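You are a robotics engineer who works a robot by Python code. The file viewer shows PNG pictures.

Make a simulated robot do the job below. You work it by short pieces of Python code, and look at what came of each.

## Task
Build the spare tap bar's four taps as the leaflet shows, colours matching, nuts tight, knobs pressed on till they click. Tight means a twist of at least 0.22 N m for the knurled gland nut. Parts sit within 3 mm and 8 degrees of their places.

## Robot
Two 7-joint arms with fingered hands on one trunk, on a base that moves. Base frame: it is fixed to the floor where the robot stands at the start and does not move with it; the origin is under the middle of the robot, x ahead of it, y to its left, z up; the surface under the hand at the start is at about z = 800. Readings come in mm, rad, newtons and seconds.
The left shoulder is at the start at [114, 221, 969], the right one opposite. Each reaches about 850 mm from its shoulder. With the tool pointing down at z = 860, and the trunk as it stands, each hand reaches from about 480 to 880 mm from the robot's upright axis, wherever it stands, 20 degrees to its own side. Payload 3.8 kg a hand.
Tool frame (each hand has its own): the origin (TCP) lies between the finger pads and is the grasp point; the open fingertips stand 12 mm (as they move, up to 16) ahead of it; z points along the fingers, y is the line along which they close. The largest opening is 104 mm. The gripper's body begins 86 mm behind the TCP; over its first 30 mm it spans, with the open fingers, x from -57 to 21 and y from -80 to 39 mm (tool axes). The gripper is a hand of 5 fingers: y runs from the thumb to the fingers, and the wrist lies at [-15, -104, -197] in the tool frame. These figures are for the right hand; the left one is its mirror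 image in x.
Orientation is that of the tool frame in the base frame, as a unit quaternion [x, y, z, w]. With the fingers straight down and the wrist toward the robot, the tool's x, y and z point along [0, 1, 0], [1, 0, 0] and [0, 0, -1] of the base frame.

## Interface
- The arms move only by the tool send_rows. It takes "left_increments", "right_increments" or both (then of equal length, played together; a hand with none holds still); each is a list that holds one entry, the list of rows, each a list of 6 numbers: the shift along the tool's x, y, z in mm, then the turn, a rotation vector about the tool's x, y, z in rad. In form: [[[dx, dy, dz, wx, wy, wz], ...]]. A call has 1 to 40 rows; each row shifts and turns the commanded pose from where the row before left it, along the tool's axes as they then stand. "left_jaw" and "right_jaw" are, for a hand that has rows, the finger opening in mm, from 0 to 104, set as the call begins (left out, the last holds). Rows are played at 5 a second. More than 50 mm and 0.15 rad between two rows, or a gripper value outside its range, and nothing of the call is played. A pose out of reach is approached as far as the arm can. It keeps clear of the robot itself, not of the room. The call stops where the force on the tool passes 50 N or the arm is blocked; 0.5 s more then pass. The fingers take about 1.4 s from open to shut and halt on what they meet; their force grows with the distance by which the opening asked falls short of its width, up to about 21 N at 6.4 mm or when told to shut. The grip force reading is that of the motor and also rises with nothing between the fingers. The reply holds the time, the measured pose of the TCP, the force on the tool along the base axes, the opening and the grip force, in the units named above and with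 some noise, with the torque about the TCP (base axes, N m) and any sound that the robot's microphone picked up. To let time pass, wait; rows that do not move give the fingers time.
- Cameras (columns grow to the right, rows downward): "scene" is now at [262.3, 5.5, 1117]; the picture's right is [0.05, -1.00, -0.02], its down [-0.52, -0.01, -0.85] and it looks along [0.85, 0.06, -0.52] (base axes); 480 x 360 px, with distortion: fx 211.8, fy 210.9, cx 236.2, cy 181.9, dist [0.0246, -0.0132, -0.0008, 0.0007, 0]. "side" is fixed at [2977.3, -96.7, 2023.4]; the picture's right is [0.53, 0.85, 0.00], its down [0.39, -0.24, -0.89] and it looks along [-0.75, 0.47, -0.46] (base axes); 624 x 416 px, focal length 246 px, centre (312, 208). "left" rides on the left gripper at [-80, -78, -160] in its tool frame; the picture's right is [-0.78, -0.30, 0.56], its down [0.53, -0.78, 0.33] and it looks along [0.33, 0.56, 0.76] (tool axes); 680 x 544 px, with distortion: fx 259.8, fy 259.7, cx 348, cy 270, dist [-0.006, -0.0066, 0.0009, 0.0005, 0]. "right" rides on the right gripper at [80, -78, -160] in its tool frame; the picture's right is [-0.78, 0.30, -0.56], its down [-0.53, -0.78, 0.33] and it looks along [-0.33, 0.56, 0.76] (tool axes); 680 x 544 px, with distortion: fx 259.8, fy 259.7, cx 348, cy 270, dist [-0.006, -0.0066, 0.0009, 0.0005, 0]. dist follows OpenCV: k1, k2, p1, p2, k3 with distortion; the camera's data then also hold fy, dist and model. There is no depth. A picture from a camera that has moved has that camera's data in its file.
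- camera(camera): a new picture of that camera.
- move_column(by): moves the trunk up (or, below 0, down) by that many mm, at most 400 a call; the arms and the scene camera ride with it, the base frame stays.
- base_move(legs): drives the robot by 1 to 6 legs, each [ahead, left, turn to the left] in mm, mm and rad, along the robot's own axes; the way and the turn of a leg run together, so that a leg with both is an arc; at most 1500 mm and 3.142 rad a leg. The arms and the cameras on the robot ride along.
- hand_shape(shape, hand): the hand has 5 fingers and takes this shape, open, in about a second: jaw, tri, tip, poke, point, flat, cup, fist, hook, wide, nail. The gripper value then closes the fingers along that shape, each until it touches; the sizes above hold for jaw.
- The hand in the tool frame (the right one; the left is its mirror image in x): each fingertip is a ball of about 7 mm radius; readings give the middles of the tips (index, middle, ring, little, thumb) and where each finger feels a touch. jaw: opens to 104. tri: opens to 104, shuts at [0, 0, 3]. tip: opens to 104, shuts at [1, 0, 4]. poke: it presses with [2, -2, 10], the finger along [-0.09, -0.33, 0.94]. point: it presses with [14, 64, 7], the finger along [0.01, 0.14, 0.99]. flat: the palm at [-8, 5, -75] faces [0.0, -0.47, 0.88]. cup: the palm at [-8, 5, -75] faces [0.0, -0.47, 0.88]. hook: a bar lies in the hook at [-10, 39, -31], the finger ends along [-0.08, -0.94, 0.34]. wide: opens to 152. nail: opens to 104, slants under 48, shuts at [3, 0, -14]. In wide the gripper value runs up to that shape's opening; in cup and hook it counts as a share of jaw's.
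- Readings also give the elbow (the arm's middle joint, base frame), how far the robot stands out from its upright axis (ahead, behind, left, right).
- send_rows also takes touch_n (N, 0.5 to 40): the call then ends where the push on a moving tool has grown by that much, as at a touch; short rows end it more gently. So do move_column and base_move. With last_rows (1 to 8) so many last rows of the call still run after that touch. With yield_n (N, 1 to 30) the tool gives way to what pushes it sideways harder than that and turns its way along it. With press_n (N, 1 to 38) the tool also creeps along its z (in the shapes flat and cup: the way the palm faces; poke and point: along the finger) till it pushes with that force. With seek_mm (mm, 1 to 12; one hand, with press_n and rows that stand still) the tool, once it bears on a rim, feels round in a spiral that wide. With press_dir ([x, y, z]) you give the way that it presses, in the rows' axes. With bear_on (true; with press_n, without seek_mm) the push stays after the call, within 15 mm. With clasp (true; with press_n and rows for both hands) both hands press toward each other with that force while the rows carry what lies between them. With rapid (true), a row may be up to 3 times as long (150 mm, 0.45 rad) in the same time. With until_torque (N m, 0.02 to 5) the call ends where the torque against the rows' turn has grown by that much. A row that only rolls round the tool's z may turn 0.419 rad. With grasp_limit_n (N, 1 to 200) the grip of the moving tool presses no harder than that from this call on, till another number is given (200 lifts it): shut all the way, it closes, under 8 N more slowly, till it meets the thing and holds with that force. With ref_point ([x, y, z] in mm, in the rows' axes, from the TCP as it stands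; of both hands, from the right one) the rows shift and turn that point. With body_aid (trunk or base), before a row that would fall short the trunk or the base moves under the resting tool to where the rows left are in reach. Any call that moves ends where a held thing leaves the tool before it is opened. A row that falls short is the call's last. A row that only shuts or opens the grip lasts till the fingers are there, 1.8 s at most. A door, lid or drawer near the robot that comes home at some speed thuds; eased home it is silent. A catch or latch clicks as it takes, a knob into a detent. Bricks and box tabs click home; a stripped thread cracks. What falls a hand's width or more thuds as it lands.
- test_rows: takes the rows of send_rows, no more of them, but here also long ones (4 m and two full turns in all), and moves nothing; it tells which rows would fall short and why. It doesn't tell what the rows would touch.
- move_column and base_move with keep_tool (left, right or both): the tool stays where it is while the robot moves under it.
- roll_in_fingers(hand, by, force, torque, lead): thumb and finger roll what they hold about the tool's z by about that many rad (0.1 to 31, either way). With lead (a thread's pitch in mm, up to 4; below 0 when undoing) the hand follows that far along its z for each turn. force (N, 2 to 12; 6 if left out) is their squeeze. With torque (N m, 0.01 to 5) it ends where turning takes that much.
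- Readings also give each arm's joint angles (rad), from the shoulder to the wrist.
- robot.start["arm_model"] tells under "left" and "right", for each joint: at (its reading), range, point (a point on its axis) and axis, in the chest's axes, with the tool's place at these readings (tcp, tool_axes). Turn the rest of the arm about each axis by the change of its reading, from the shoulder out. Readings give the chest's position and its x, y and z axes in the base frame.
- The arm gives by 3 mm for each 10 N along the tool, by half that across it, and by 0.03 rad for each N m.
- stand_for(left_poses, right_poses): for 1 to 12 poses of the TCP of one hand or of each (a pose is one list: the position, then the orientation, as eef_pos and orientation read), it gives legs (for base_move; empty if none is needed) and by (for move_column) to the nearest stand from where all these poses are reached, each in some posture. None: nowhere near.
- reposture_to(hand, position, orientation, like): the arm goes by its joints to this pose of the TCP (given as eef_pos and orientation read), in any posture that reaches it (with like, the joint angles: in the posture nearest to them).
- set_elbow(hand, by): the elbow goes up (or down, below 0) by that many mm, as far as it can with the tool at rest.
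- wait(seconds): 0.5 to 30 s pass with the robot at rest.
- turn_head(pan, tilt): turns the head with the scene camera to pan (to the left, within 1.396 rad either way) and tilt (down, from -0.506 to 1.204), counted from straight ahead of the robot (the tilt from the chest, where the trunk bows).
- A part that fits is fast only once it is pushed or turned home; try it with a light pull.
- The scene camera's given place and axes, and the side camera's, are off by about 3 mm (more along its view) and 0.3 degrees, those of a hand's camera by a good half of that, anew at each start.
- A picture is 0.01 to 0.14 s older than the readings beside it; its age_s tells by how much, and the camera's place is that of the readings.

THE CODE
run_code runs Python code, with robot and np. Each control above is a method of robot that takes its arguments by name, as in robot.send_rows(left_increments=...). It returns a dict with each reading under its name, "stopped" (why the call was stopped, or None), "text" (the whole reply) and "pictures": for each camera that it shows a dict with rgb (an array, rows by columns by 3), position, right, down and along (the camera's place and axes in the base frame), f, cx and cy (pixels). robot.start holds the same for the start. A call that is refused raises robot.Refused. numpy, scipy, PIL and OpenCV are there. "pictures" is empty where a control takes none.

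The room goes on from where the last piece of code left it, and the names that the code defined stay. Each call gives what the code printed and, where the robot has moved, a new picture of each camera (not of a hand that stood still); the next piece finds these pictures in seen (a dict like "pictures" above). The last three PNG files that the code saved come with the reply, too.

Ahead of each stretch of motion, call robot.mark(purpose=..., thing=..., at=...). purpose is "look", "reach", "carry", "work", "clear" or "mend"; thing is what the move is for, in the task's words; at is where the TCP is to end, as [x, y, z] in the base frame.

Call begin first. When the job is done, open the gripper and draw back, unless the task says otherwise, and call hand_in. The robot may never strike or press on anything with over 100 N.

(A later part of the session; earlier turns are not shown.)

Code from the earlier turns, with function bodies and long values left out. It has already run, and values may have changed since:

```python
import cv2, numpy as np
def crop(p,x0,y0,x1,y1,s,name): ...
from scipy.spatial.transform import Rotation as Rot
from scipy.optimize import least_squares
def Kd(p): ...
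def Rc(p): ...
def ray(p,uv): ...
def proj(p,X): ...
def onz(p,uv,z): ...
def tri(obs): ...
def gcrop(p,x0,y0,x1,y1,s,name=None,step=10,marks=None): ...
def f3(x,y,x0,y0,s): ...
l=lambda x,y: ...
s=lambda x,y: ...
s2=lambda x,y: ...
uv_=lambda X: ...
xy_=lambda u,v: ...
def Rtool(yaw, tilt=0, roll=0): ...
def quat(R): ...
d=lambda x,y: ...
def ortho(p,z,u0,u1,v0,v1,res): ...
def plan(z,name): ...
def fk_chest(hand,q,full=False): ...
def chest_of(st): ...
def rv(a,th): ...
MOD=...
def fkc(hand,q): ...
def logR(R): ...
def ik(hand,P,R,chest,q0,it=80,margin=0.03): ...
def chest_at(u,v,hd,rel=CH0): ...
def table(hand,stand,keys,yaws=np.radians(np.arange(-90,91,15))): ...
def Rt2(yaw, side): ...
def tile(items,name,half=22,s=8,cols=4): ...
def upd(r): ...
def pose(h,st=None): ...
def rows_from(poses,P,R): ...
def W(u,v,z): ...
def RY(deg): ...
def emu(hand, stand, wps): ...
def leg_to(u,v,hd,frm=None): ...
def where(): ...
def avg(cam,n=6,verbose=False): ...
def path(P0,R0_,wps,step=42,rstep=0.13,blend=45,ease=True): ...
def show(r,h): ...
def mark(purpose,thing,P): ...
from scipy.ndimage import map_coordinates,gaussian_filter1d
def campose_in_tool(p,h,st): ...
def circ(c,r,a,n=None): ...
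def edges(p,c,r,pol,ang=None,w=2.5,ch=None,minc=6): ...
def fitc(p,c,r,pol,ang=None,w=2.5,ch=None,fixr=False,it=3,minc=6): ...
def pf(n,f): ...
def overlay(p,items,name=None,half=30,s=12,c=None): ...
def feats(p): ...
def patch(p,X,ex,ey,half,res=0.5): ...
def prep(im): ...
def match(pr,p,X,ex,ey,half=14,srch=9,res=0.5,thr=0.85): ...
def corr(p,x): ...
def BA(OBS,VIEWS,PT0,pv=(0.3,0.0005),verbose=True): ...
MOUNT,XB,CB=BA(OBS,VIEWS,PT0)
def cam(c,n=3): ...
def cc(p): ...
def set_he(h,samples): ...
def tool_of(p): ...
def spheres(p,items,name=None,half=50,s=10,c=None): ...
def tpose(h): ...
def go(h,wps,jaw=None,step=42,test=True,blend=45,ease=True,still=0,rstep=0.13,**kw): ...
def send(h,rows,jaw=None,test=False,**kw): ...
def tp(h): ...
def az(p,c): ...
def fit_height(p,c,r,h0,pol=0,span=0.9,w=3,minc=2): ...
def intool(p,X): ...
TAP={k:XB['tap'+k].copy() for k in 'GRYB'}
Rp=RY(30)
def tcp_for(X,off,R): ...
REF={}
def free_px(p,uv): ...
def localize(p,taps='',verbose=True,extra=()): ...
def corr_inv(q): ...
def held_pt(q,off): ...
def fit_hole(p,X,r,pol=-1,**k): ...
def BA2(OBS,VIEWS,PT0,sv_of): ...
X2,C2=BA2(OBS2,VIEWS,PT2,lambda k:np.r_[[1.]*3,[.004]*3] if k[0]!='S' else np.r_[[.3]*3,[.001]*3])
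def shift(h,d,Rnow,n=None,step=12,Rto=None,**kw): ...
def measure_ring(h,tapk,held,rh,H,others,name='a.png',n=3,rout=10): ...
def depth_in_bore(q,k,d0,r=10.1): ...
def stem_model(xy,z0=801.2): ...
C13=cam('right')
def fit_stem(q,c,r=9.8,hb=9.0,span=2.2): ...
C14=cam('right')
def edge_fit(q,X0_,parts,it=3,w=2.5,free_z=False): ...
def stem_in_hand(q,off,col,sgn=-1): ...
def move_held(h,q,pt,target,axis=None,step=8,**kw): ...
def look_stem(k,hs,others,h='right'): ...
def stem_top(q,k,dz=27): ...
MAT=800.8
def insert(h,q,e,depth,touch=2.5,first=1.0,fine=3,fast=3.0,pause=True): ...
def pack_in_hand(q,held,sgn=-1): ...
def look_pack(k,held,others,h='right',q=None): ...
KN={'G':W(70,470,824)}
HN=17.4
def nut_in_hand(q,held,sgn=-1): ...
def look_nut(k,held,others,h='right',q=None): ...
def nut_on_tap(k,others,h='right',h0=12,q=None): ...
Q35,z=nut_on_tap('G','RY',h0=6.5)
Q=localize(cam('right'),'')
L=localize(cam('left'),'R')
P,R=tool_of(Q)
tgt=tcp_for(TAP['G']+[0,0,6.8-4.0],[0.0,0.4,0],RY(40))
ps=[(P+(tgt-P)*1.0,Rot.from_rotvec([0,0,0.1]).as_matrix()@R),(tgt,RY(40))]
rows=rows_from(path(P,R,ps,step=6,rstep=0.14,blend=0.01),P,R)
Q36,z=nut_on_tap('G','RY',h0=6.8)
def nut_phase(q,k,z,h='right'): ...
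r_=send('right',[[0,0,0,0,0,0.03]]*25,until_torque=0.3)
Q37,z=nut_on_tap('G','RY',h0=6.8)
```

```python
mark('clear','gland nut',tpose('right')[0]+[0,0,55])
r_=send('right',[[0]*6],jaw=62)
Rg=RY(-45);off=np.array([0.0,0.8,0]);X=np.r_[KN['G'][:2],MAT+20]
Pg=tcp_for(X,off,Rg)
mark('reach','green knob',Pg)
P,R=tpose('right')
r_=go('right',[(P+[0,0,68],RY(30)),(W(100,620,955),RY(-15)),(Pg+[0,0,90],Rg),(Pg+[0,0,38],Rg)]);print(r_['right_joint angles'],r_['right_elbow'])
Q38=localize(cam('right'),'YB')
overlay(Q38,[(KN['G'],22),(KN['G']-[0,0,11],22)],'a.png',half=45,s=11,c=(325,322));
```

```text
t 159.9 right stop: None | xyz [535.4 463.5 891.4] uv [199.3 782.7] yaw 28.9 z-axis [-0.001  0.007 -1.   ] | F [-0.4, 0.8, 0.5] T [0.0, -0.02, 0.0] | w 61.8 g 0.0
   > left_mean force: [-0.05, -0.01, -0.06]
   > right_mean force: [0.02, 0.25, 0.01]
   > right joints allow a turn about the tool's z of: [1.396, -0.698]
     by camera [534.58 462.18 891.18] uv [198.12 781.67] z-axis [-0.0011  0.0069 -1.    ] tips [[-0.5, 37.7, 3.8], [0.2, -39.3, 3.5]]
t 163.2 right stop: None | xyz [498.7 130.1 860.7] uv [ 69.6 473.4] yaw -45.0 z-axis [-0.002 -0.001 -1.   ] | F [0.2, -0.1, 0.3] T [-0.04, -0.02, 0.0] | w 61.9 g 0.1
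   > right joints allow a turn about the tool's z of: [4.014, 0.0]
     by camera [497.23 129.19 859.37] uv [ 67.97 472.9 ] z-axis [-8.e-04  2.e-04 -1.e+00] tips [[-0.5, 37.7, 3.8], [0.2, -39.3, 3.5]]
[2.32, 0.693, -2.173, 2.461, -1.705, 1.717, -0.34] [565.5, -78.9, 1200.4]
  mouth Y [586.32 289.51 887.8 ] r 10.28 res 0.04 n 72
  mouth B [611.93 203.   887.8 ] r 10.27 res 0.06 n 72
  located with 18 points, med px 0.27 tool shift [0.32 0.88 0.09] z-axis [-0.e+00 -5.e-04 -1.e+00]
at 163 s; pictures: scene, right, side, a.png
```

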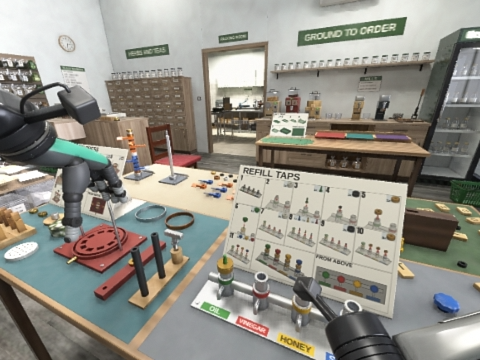

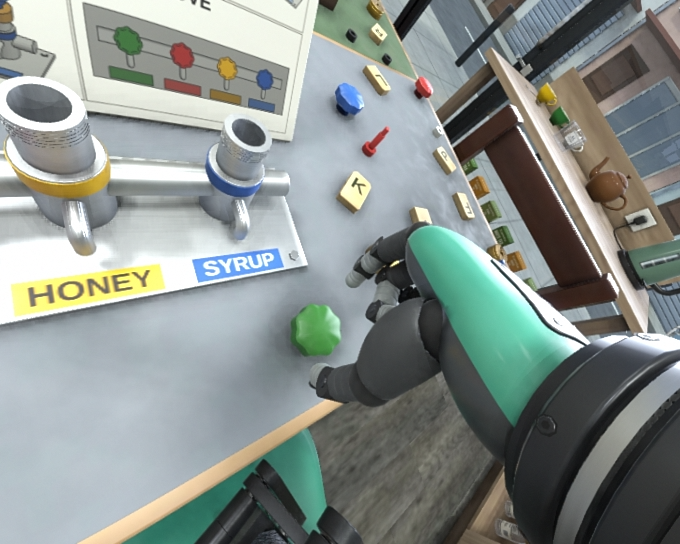

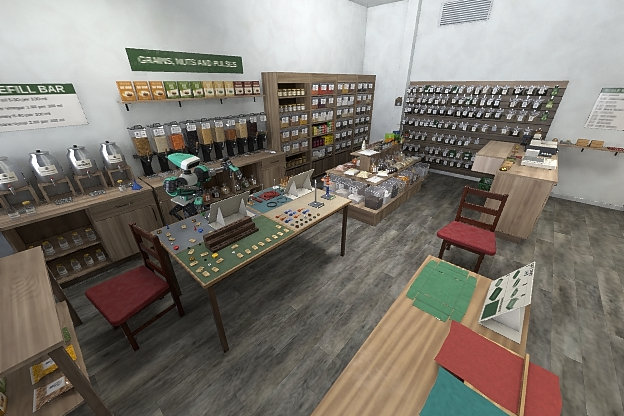

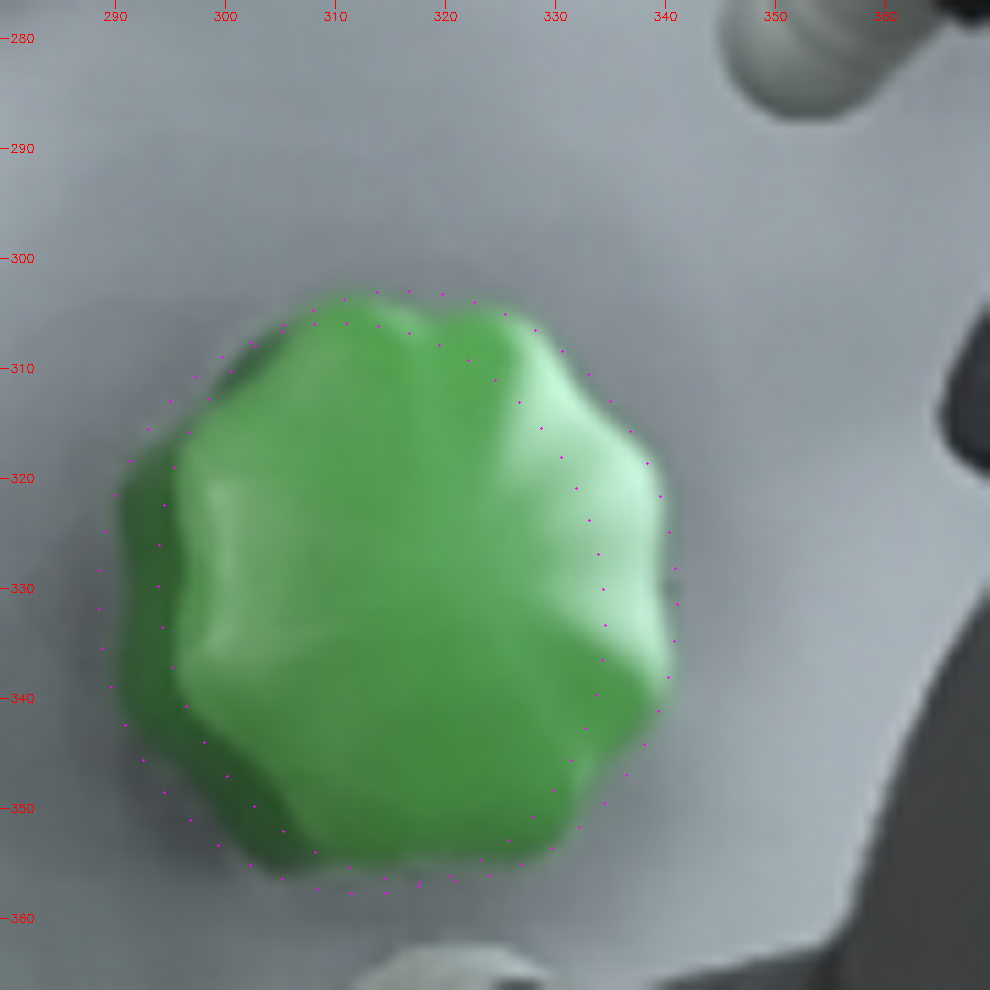

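```python
def edges_curve(p,X,Xn,w=2.0,minc=3):
    uv=proj(p,X);n=proj(p,Xn)-uv;n/=np.linalg.norm(n,axis=1,keepdims=True)
    s_=np.arange(-w-1,w+1.01,0.1);pts=uv[:,None]+s_[None,:,None]*n[:,None]
    f=p.get('rgbf',p['rgb']).astype(float);x0=max(0,int(pts[...,0].min())-8);y0=max(0,int(pts[...,1].min())-8);f=f[y0:int(pts[...,1].max())+9,x0:int(pts[...,0].max())+9]
    gs=[np.gradient(map_coordinates(f[...,i],[pts[...,1]-y0,pts[...,0]-x0],order=3,mode='nearest'),0.1,axis=1) for i in range(3)]
    g=gaussian_filter1d(np.sqrt(np.mean(np.square(gs),0)),3,axis=1);j=10+np.argmax(g[:,10:-10],1);ok=(j>10)&(j<len(s_)-11)&(g[np.arange(len(j)),j]>minc)
    return (uv+s_[j][:,None]*n)[ok]
KR=[21.0,1.0,9.5]
def kpts(c,ph,a,dr=0): return c+(KR[0]+dr+KR[1]*np.cos(8*(a-ph)))[:,None]*np.c_[np.cos(a),np.sin(a),0*a]
def fit_knob(q,c,ph=None,held=False,sgn=-1,free=False):
    c=np.array(c,float)
    A1=sgn*(np.r_[np.linspace(-0.4,1.9,46),np.linspace(2.8,4.7,40)] if held else np.linspace(0,2*np.pi,120));A2=sgn*(np.linspace(-0.4,1.1,30) if held else np.linspace(-1.1,1.1,44))
    for it in range(4):
        a=az(q,c);p0=ph if ph is not None else 0;k1=KR[1]
        if ph is None:KR[1]=0
        E1=edges_curve(q,kpts(c,p0,a+A1),kpts(c,p0,a+A1,0.3),3 if it==0 else 1.5);cb=c-[0,0,KR[2]]
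        E2=edges_curve(q,kpts(cb,p0,a+A2),kpts(cb,p0,a+A2,0.3),3 if it==0 else 1.5);KR[1]=k1
        def fn(x):
            kr=x[3:] if free else KR
            X=np.r_[onz(q,E1,c[2])[:,:2],onz(q,E2,c[2]-kr[2])[:,:2]]-x[:2]
            return np.linalg.norm(X,axis=1)-kr[0]-kr[1]*np.cos(8*(np.arctan2(X[:,1],X[:,0])-x[2]))
        sols=[least_squares(fn,np.r_[c[:2],p,KR if free else []],loss='cauchy',f_scale=0.2) for p in ([ph] if ph is not None else np.arange(4)*np.pi/16)]
        sol=min(sols,key=lambda s_:s_.cost);c[:2]=sol.x[:2];ph=sol.x[2]%(np.pi/4)
    if free:print('   shape',np.round(sol.x[3:],2))
    return c,ph,np.median(np.abs(sol.fun))
def draw_knob(q,c,ph,name='a.png',extra=()):
    a=np.linspace(0,2*np.pi,96);uv=proj(q,np.r_[kpts(c,ph,a),kpts(c-[0,0,KR[2]],ph,a)]);cc_=proj(q,c)
    for X,r in extra:uv=np.r_[uv,proj(q,circ(X,r,a[::2]))]
    gcrop(q,cc_[0]-52,cc_[1]-42,cc_[0]+38,cc_[1]+48,11,name,marks=uv)
obs=[]
for n,q in (('Q38',Q38),('L0',CB['L0']),('R1',CB['R1']),('S0',CB['S0'])):
    c,ph,res=fit_knob(q,np.r_[KN['G'][:2],823.0],free=(n=='Q38'));print(n,np.round(c,2),np.degrees(ph),res);obs.append((q,proj(q,c)))
print(tri(obs))
obs=[]
for n,q in (('C13',C13),('C14',C14),('C5',C2['C5']),('R3',C2['R3']),('R0',C2['R0']),('L0',C2['L0'])):
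    c,ph,res=fit_knob(q,np.r_[818,50.5,823.0],free=(n in('C5','C13')));print(n,np.round(c,2),np.degrees(ph),res);obs.append((q,proj(q,c)))
print(tri(obs[2:]))
c,ph,res=fit_knob(Q38,np.r_[KN['G'][:2],823.0]);draw_knob(Q38,c,ph)
P,R=tool_of(Q38);print('pinch line vs lobes (deg, 22.5 = valley)',np.degrees((np.arctan2(R[1,1],R[0,1])-ph)%(np.pi/4)))
overlay(CB['S0'],[(np.r_[818,50.5,823],22),(np.r_[818,50.5,813.5],22),(np.r_[818,50.5,801],9,(255,255,0))],'b.png',half=14,s=30);
```

```text
shape [21.15  0.96 10.81]
Q38 [497.8  128.21 823.  ] 19.121530115188097 0.10644453192570746
L0 [497.75 129.15 823.  ] 18.752832341859968 0.38122760496775887
R1 [497.53 128.56 823.  ] 19.60015588334788 0.2108645155502197
S0 [499.41 129.78 823.  ] 20.289299557313758 0.3170395038967386
(array([497.58664057, 129.14872261, 824.86461309]), [array([ 0.1, -0.1]), array([ 0. , -0.2]), array([-0., -0.]), array([-0.2,  0.1])])
   shape [21.31  1.02 -0.11]
C13 [818.39  48.88 823.  ] 27.027933311539627 0.06500486925927584
C14 [817.91  49.33 823.  ] 19.478759596146954 0.3088753576135963
   shape [21.39  0.99 10.6 ]
C5 [820.75  50.61 823.  ] 27.369797276749104 0.08627206751816818
R3 [819.81  50.15 823.  ] 27.068302084608366 0.38945431367169914
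R0 [821.24  50.49 823.  ] 26.910471129459772 0.3708330596257178
L0 [821.47  48.6  823.  ] 27.241730646518498 0.2738712712688791
(array([818.30206581,  49.44991372, 826.23581334]), [array([-0.,  0.]), array([ 0.1, -0.2]), array([-0.1,  0.1]), array([ 0., -0.])])
pinch line vs lobes (deg, 22.5 = valley) 42.28184656739155
at 163 s; pictures: a.png, b.png
```

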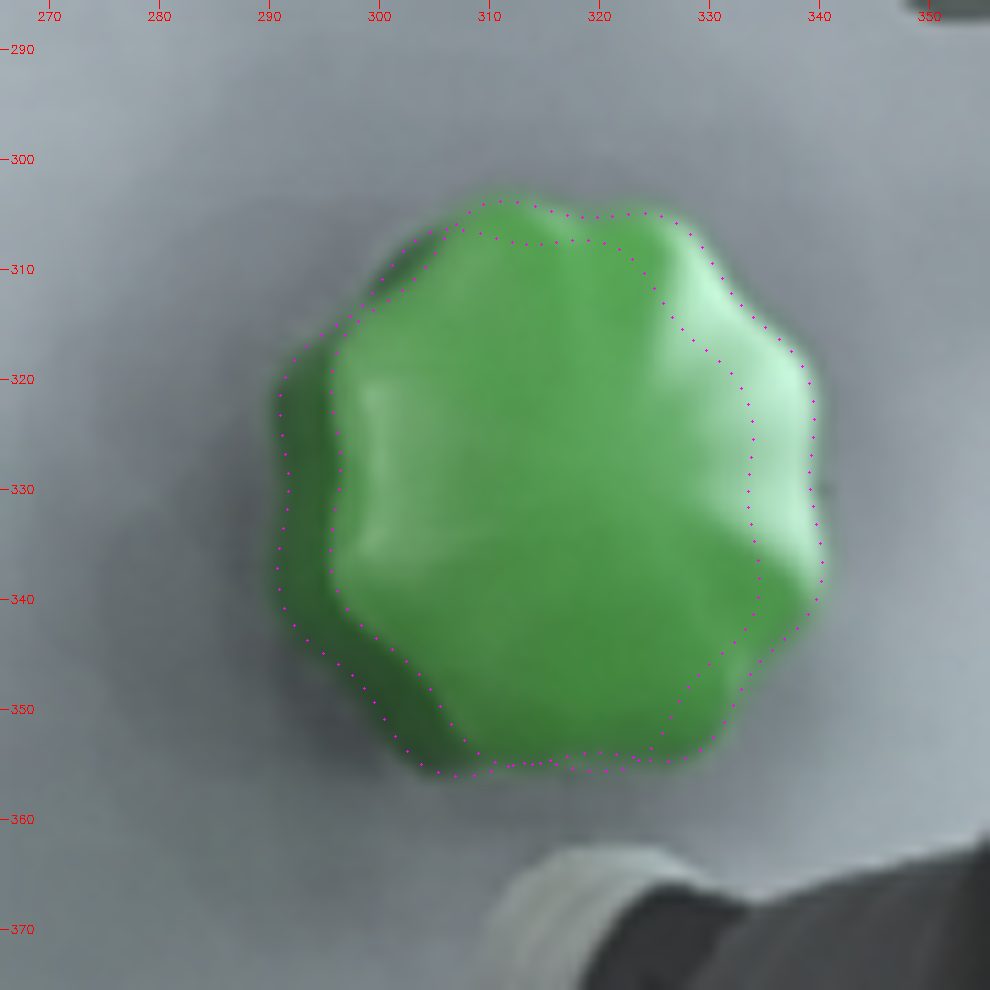

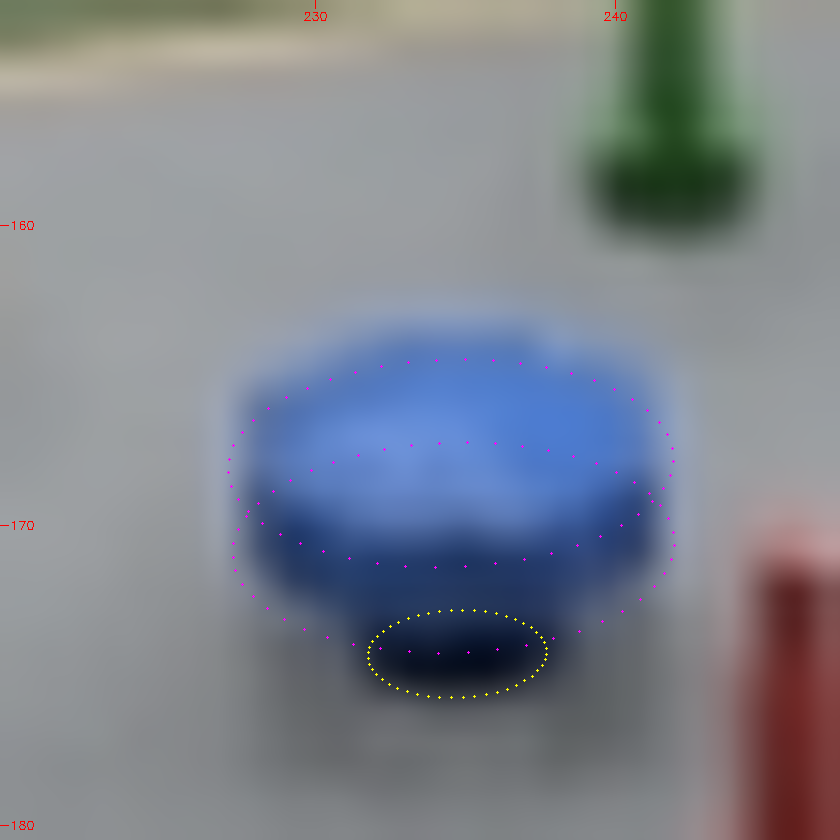

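```python
KR[:]=[21.0,0.97,10.7];HK=24.4
c,ph,res=fit_knob(Q38,np.r_[KN['G'][:2],MAT+HK]);print(c,res)
yaw=-45-(42.3-22.5);Rg=RY(yaw)
tgt=tcp_for(np.r_[c[:2],MAT+22.7],[0,0.6,0],Rg)
P,R=tool_of(Q38)
rows=rows_from(path(P,R,[(tgt+[0,0,14],Rg),(tgt,Rg)],step=12,rstep=0.12,blend=4),P,R)
r_=send('right',rows,jaw=56,test=True)
Q39=localize(cam('right'),'YB',verbose=False);c,ph,res=fit_knob(Q39,c,ph,held=True);o=intool(Q39,c);print(o,res)
draw_knob(Q39,c,ph,'b.png')
if abs(o[0])<2 and abs(o[1]-0.6)<2:
    r_=send('right',[[0]*6],jaw=0,grasp_limit_n=14)
    Q40=localize(cam('right'),'YB',verbose=False);c,ph,res=fit_knob(Q40,c,ph,held=True);held=intool(Q40,c);print(held,res);draw_knob(Q40,c,ph)
```

```text
[497.50453284 129.39414454 825.2       ] 0.15543502731574427
t 164.7 right stop: None | xyz [498.2 130.5 824.4] uv [ 69.3 473.9] yaw -64.8 z-axis [ 0.  0. -1.] | F [0.9, 0.1, -0.4] T [0.02, 0.01, 0.0] | w 54.0 g 0.0
   > right joints allow a turn about the tool's z of: [3.665, -0.524]
     by camera [496.07 130.05 823.63] uv [ 67.1  474.06] z-axis [-4.e-04 -1.e-03 -1.e+00] tips [[0.2, 34.9, 4.1], [-0.8, -36.2, 2.8]]
[-0.25540977  0.80347741 -2.14229971] 0.1479417539346487
t 166.4 right stop: None | xyz [498.2 130.6 824.6] uv [ 69.3 474. ] yaw -64.9 z-axis [ 0.002  0.001 -1.   ] | F [0.1, -0.7, 0.9] T [0.01, 0.01, -0.03] | w 36.9 g 14.4
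   > left_mean force: [-0.06, -0.25, -0.13]
   > right_mean force: [0.16, 0.16, 0.03]
   > right_touch: [[0.5, 20.9, 3.2], -, -, -, [-0.4, -20.1, 3.1]]
   > right joints allow a turn about the tool's z of: [3.665, -0.524]
     by camera [496.   130.17 823.73] uv [ 67.07 474.2 ] z-axis [-4.e-04 -1.e-04 -1.e+00] tips [[0.8, 24.7, 4.2], [0.6, -26.2, 2.6]]
[-0.48981969  0.71307437 -1.9965823 ] 0.15982732518375087
at 166 s; pictures: scene, right, side, b.png, a.png
```

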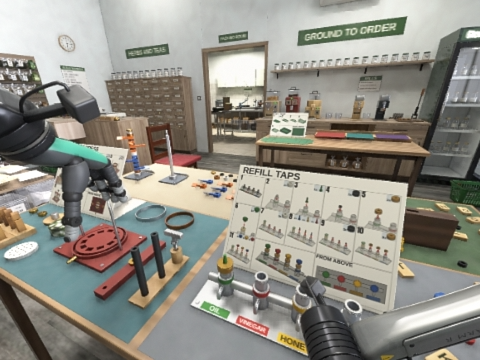

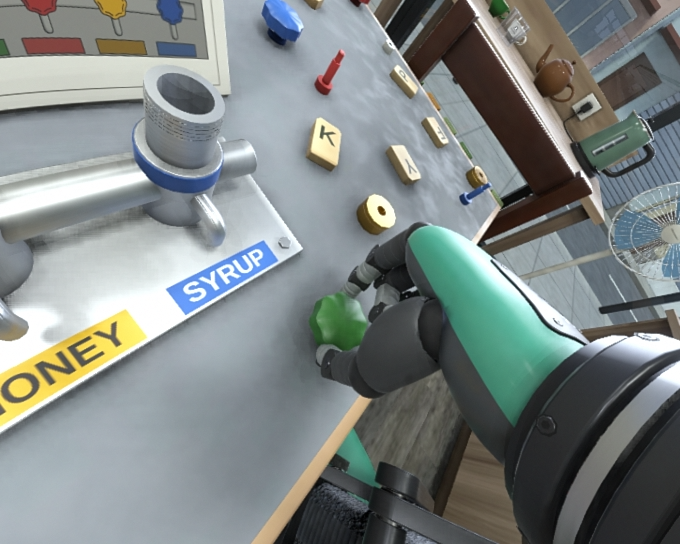

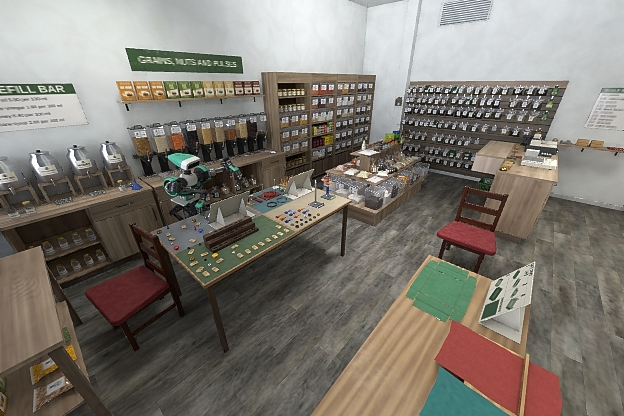

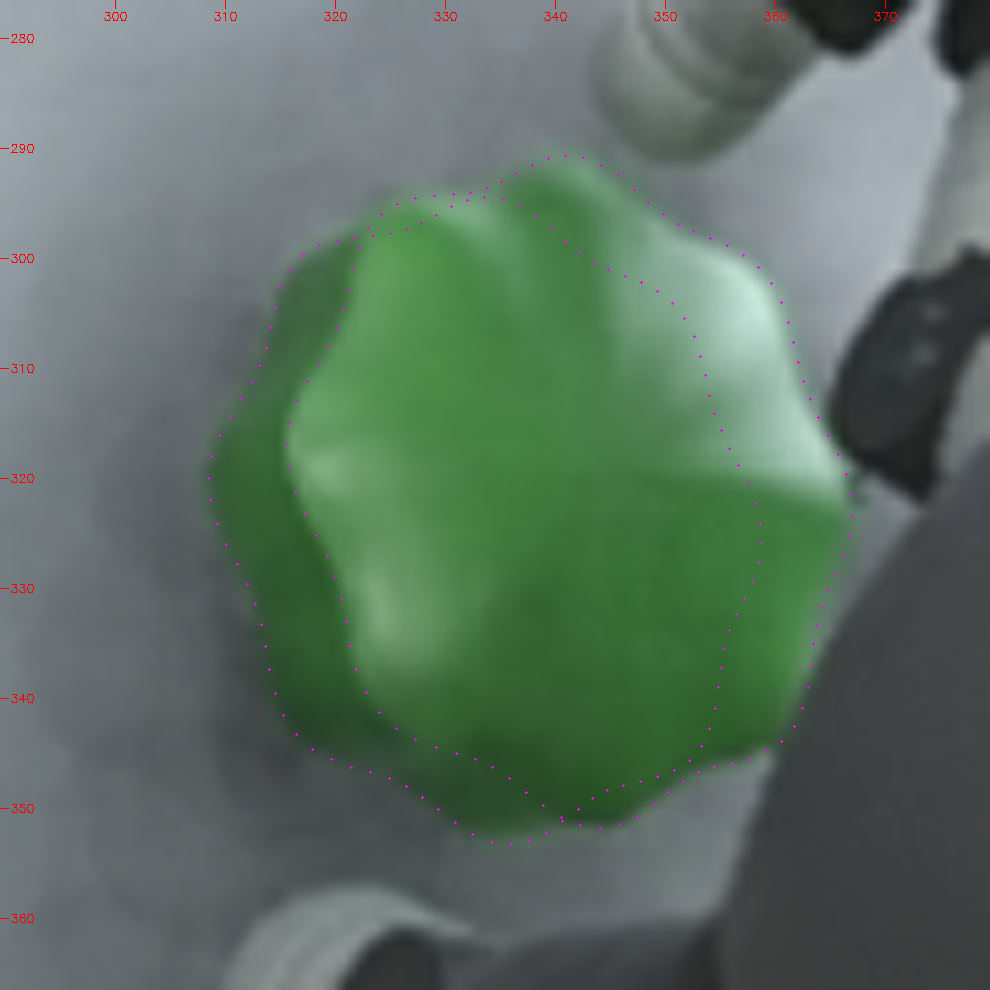

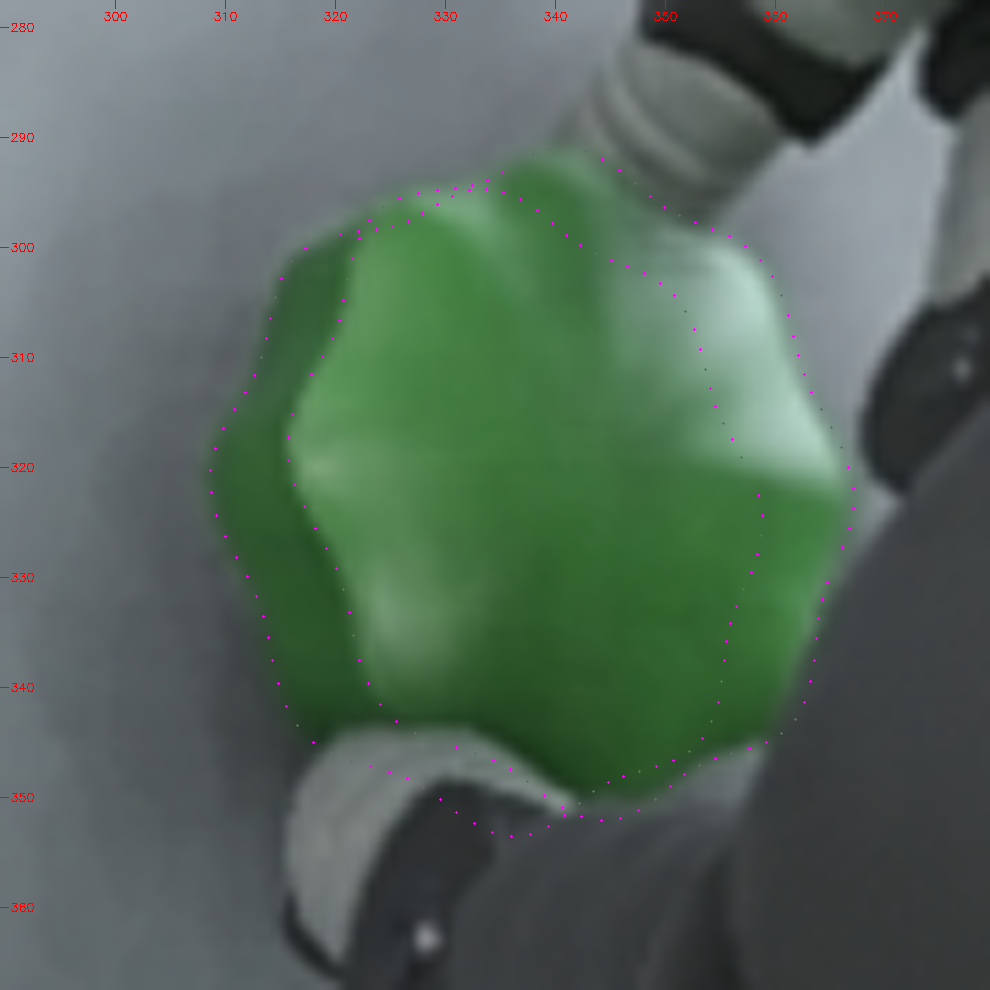

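```python
def look_knob(k,held,others,h='right',q=None):
    q=q or localize(cam(h),others,verbose=False);P,R=tool_of(q)
    c,ph,res=fit_knob(q,held_pt(q,held),(np.arctan2(R[1,1],R[0,1])+np.pi/8)%(np.pi/4),held=True,sgn=-1 if h=='right' else 1)
    e=c-R@axK*HK-TAP[k];ho=intool(q,c)
    print('  in tool',np.round(ho,2),'res %.2f'%res,'| underside - mouth',np.round(e,2),'axis',np.round(R@axK,4))
    draw_knob(q,c,ph,extra=[(TAP[k]+[0,0,6.6],19),(TAP[k]+[0,0,27.5],3.4)]);return q,e,ho
axK=tool_of(Q40)[1].T@np.array([0,0,1.])
Pg=tcp_for(TAP['G']+[0,0,HK+33.5],held,Rp)
mark('carry','green knob',Pg-[0,0,17])
P,R=tpose('right')
r_=go('right',[(P+[0,0,105],RY(-62)),(W(100,620,968),RY(-15)),(Pg+[0,0,28],Rp),(Pg,Rp)])
Q41,e,ho=look_knob('G',held,'RY')
```

```text
t 170.2 right stop: None | xyz [537.4 461.6 942.6] uv [200.7 780.3] yaw 30.3 z-axis [ 0.002 -0.001 -1.   ] | F [-0.2, 0.2, -1.5] T [0.02, -0.02, 0.01] | w 35.7 g 14.3
   > right_touch: [[1.1, 21.2, 4.1], -, -, -, [0.9, -21.1, 2.8]]
   > right joints allow a turn about the tool's z of: [1.396, -0.698]
     by camera [536.73 460.32 944.2 ] uv [199.66 779.29] z-axis [ 0.0016  0.0012 -1.    ] tips [[0.8, 24.7, 4.2], [0.9, -26.5, 3.1]]
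  in tool [ 0.1   0.44 -2.  ] res 0.19 | underside - mouth [ 1.08 -0.37 32.8 ] axis [8.0e-04 5.6e-03 1.0e+00]
at 170 s; pictures: scene, right, side, a.png
```

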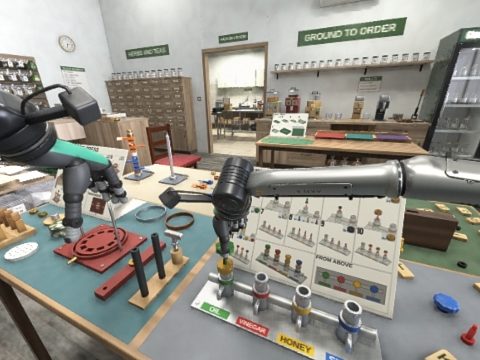

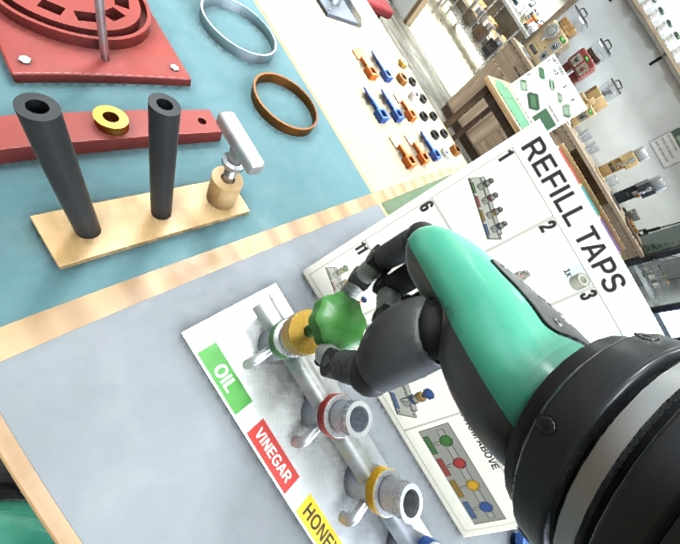

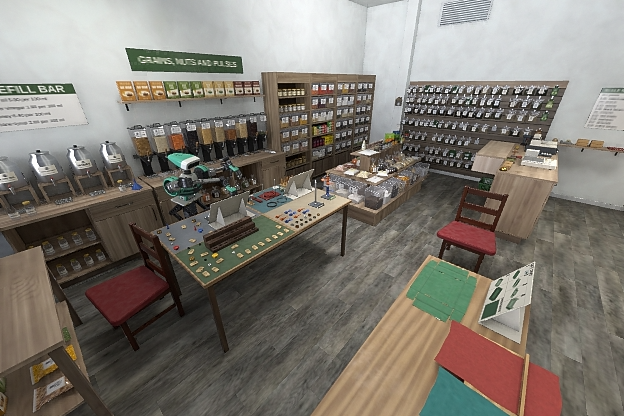

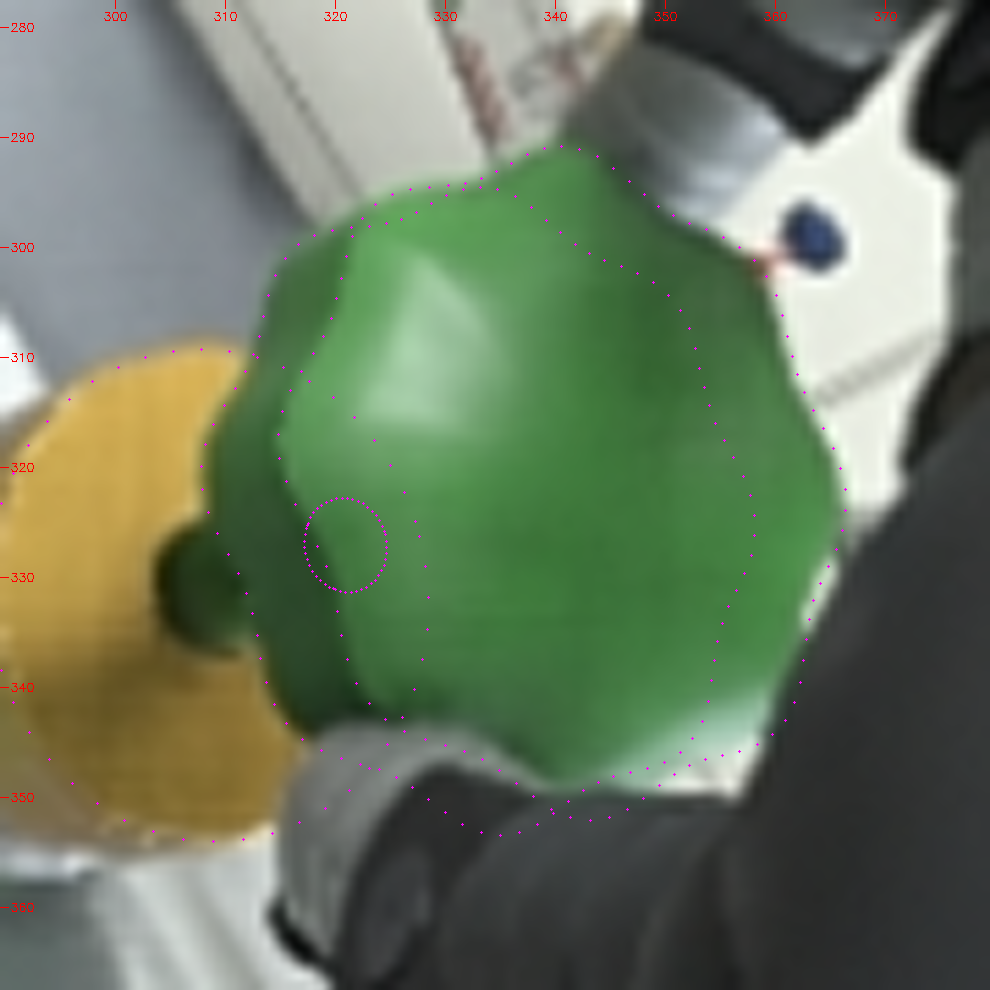

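```python
r_=insert('right',Q41,e-[0,0,27.5],12,first=1.5,fine=4,fast=1.5,touch=3)
Q42,e,ho=look_knob('G',ho,'RY')
```

```text
t 173.2 right stop: stopped in row 12 (right hand): the force on the tool changed by as much as was asked; the commanded pose now lies on the row's line, as far along as the tool got | xyz [535.8 461.  929.2] uv [199.  780.2] yaw 30.3 z-axis [ 0.003  0.001 -1.   ] | F [0.5, -1.0, 0.0] T [-0.01, 0.01, 0.05] | w 35.8 g 14.1
   > right_touch: [[0.4, 21.2, 4.4], -, -, -, [0.4, -20.8, 3.0]]
   > right joints allow a turn about the tool's z of: [1.396, -0.698]
   > heard: snap
   > stopped in row 12 (right hand): the force on the tool changed by as much as was asked; the commanded pose now lies on the row's line, as far along as the tool got
     by camera [536.17 461.88 930.46] uv [199.56 780.94] z-axis [ 0.0012  0.0035 -1.    ] tips [[0.8, 24.7, 4.2], [0.0, -26.0, 3.3]]
  in tool [-0.44  0.45 -2.  ] res 0.15 | underside - mouth [ 0.11  0.08 18.93] axis [0.0012 0.003  1.    ]
at 173 s; pictures: scene, right, side, a.png
```

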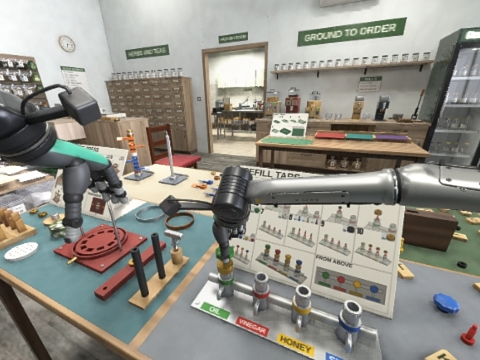

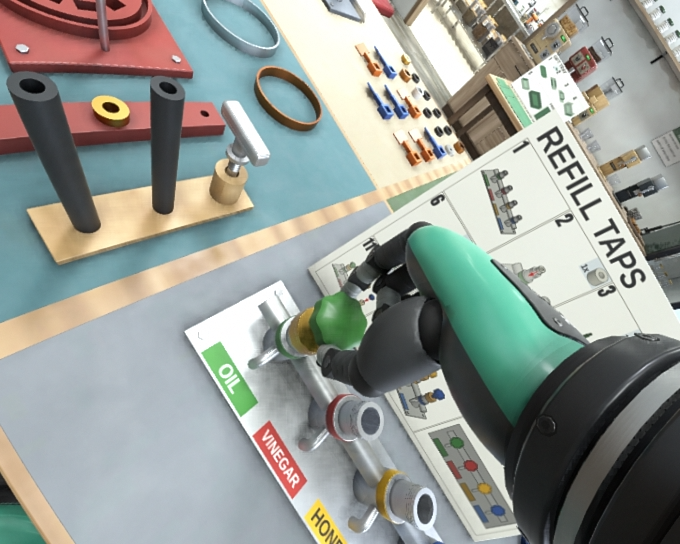

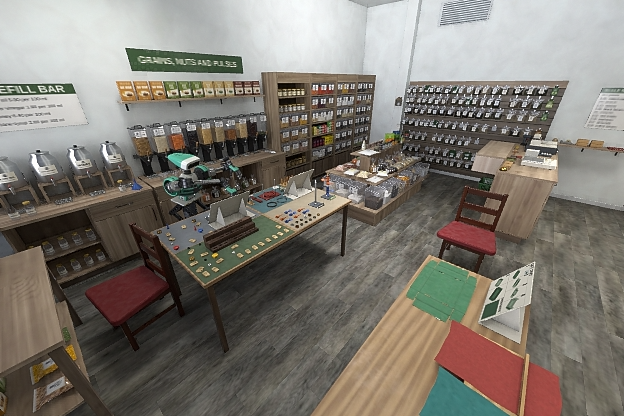

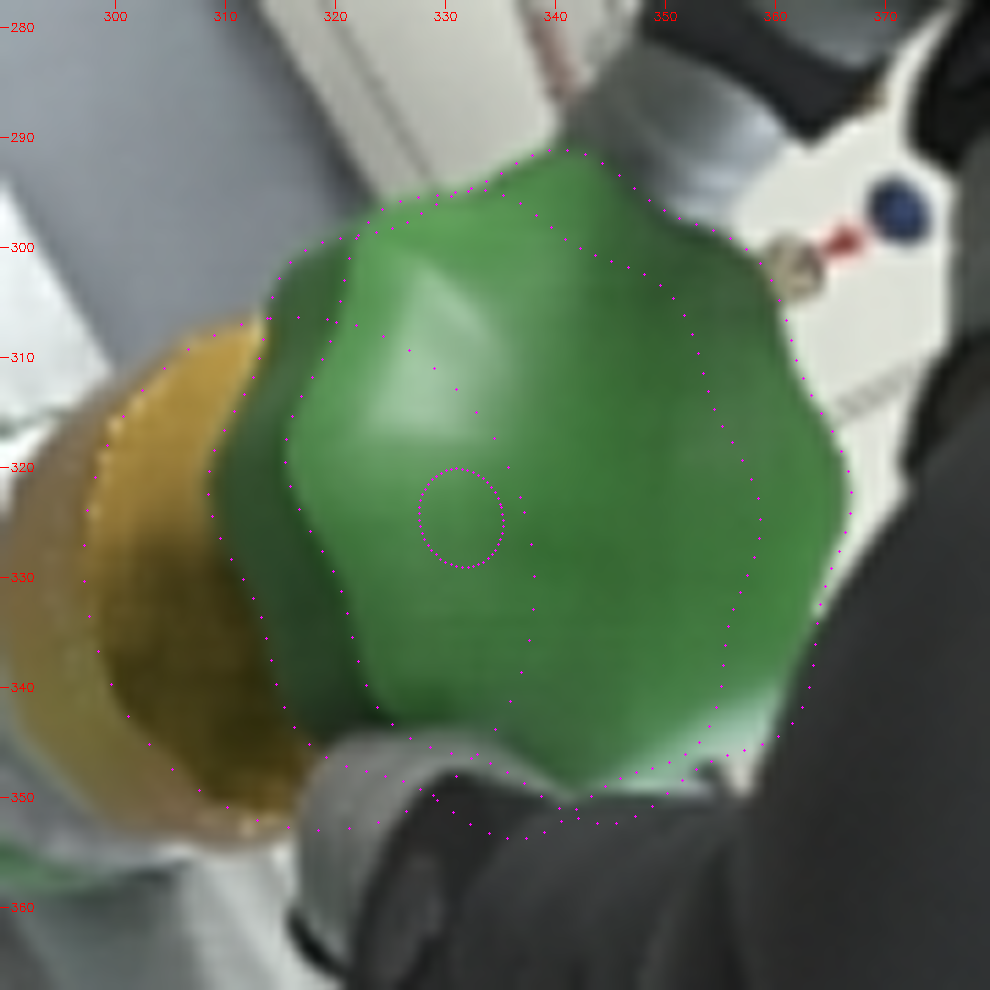

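```python
mark('work','green knob',tpose('right')[0])
r_=send('right',[[0,0,1.0,0,0,0]]*8,touch_n=10)
Q43,e,ho2=look_knob('G',ho,'RY')
r_=send('right',[[0,0,-1.0,0,0,0]]*7,touch_n=14)
Q44,e,ho2=look_knob('G',ho,'RY')
```

```text
t 175.5 right stop: stopped in row 8 (right hand): the force on the tool changed by as much as was asked; the commanded pose now lies on the row's line, as far along as the tool got | xyz [536.3 460.9 928.7] uv [199.4 780. ] yaw 30.1 z-axis [ 0.002  0.006 -1.   ] | F [1.1, 0.1, 2.4] T [-0.01, -0.05, 0.07] | w 36.5 g 13.8
   > right_touch: [[0.5, 21.2, 3.6], -, -, -, [0.1, -20.8, 2.5]]
   > right joints allow a turn about the tool's z of: [1.396, -0.698]
   > stopped in row 8 (right hand): the force on the tool changed by as much as was asked; the commanded pose now lies on the row's line, as far along as the tool got
     by camera [536.32 460.6  929.58] uv [199.34 779.67] z-axis [ 0.0041  0.0045 -1.    ] tips [[0.8, 24.7, 4.2], [0.9, -26.9, 2.4]]
  in tool [-0.2   0.44 -2.  ] res 0.15 | underside - mouth [ 0.43  0.18 18.44] axis [4.0e-04 1.1e-03 1.0e+00]
t 177.8 right stop: None | xyz [535.7 460.1 934.7] uv [198.6 779.4] yaw 29.6 z-axis [ 0.003  0.003 -1.   ] | F [0.7, 0.7, -0.1] T [0.05, -0.01, -0.04] | w 36.0 g 13.9
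   > right_touch: [[1.0, 20.5, 3.7], -, -, -, [0.7, -21.3, 3.0]]
   > right joints allow a turn about the tool's z of: [1.396, -0.698]
   > heard: pop
     by camera [535.77 461.1  935.59] uv [198.95 780.3 ] z-axis [ 0.0024  0.0024 -1.    ] tips [[0.8, 24.7, 4.2], [1.9, -26.5, 2.2]]
  in tool [ 0.49  0.43 -2.  ] res 0.08 | underside - mouth [-0.27  0.06 24.27] axis [8.0e-04 2.7e-03 1.0e+00]
at 178 s; pictures: scene, right, side, a.png
```

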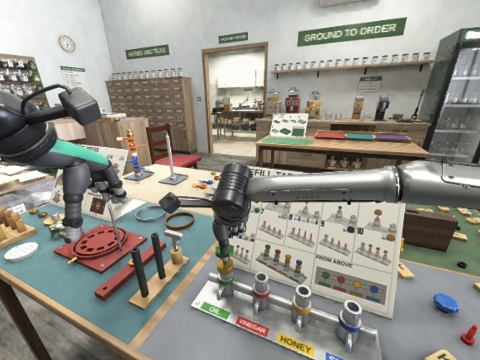

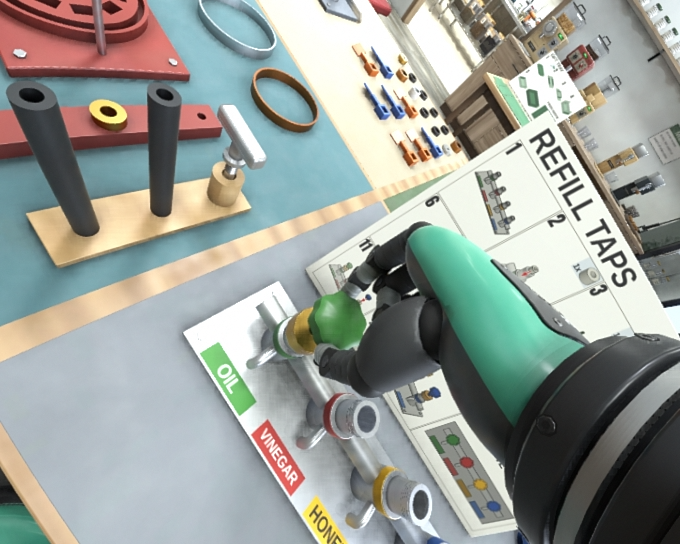

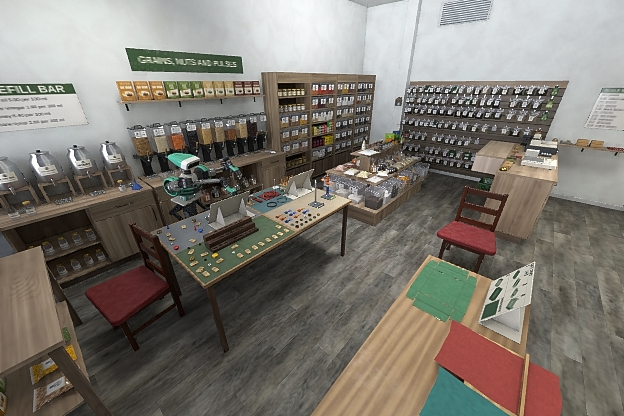

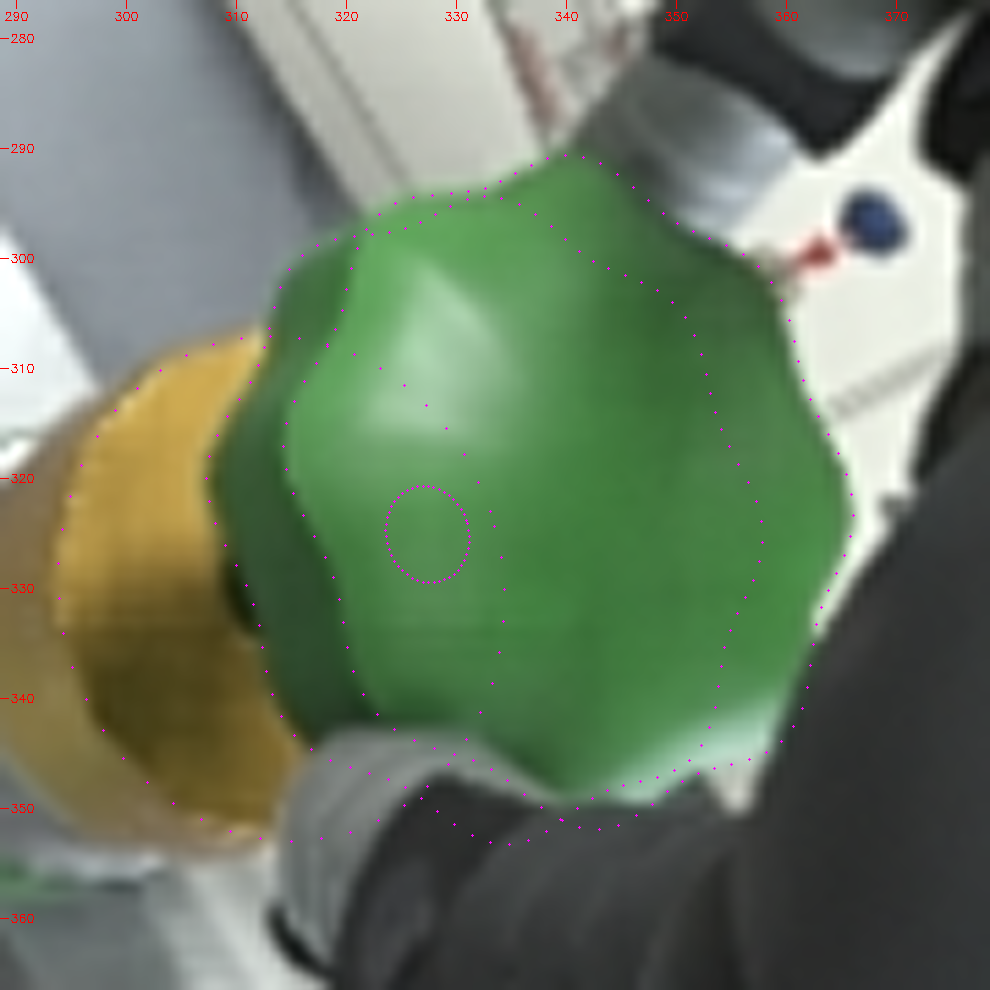

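```python
mark('mend','green knob',tpose('right')[0]-[0,0,6])
P,R=tool_of(Q44)
r_=shift('right',[0,0,6],R,n=2)
Q45,e,ho=look_knob('G',ho,'RY')
r_=insert('right',Q45,e-[0,0,27.5],16,first=1.5,fine=2,fast=1.5,touch=9)
Q46,e,ho2=look_knob('G',ho,'RY')
```

```text
t 179.2 right stop: None | xyz [536.4 461.1 941.3] uv [199.6 780.1] yaw 29.8 z-axis [ 0.001  0.002 -1.   ] | F [0.6, -0.7, -0.6] T [0.02, 0.01, 0.0] | w 36.0 g 14.3
   > right_touch: [[1.3, 20.9, 3.5], -, -, -, [0.6, -20.7, 3.4]]
   > right joints allow a turn about the tool's z of: [1.396, -0.698]
     by camera [536.32 461.38 941.53] uv [199.56 780.42] z-axis [ 0.0028  0.0028 -1.    ] tips [[0.8, 24.7, 4.2], [2.0, -25.9, 3.2]]
  in tool [ 0.03  0.43 -2.  ] res 0.20 | underside - mouth [3.800e-01 1.000e-02 2.987e+01] axis [3.e-04 3.e-03 1.e+00]
t 182.9 right stop: stopped in row 15 (right hand): the force on the tool changed by as much as was asked; the commanded pose now lies on the row's line, as far along as the tool got | xyz [535.4 462.8 929.6] uv [199.1 782. ] yaw 29.9 z-axis [ 0.007  0.006 -1.   ] | F [0.0, -0.7, 2.9] T [-0.01, 0.0, -0.02] | w 36.2 g 14.2
   > right_touch: [[1.0, 21.0, 3.9], -, -, -, [0.5, -21.4, 3.2]]
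   > right joints allow a turn about the tool's z of: [1.396, -0.698]
   > heard: snap
   > stopped in row 15 (right hand): the force on the tool changed by as much as was asked; the commanded pose now lies on the row's line, as far along as the tool got
     by camera [534.89 462.02 928.86] uv [198.37 781.43] z-axis [ 0.0057  0.0082 -1.    ] tips [[0.3, 24.8, 3.9], [0.6, -26.1, 3.5]]
  in tool [-0.58  0.78 -2.  ] res 0.14 | underside - mouth [ 0.49  0.3  18.34] axis [-0.0023 -0.003   1.    ]
at 183 s; pictures: scene, right, side, a.png
```

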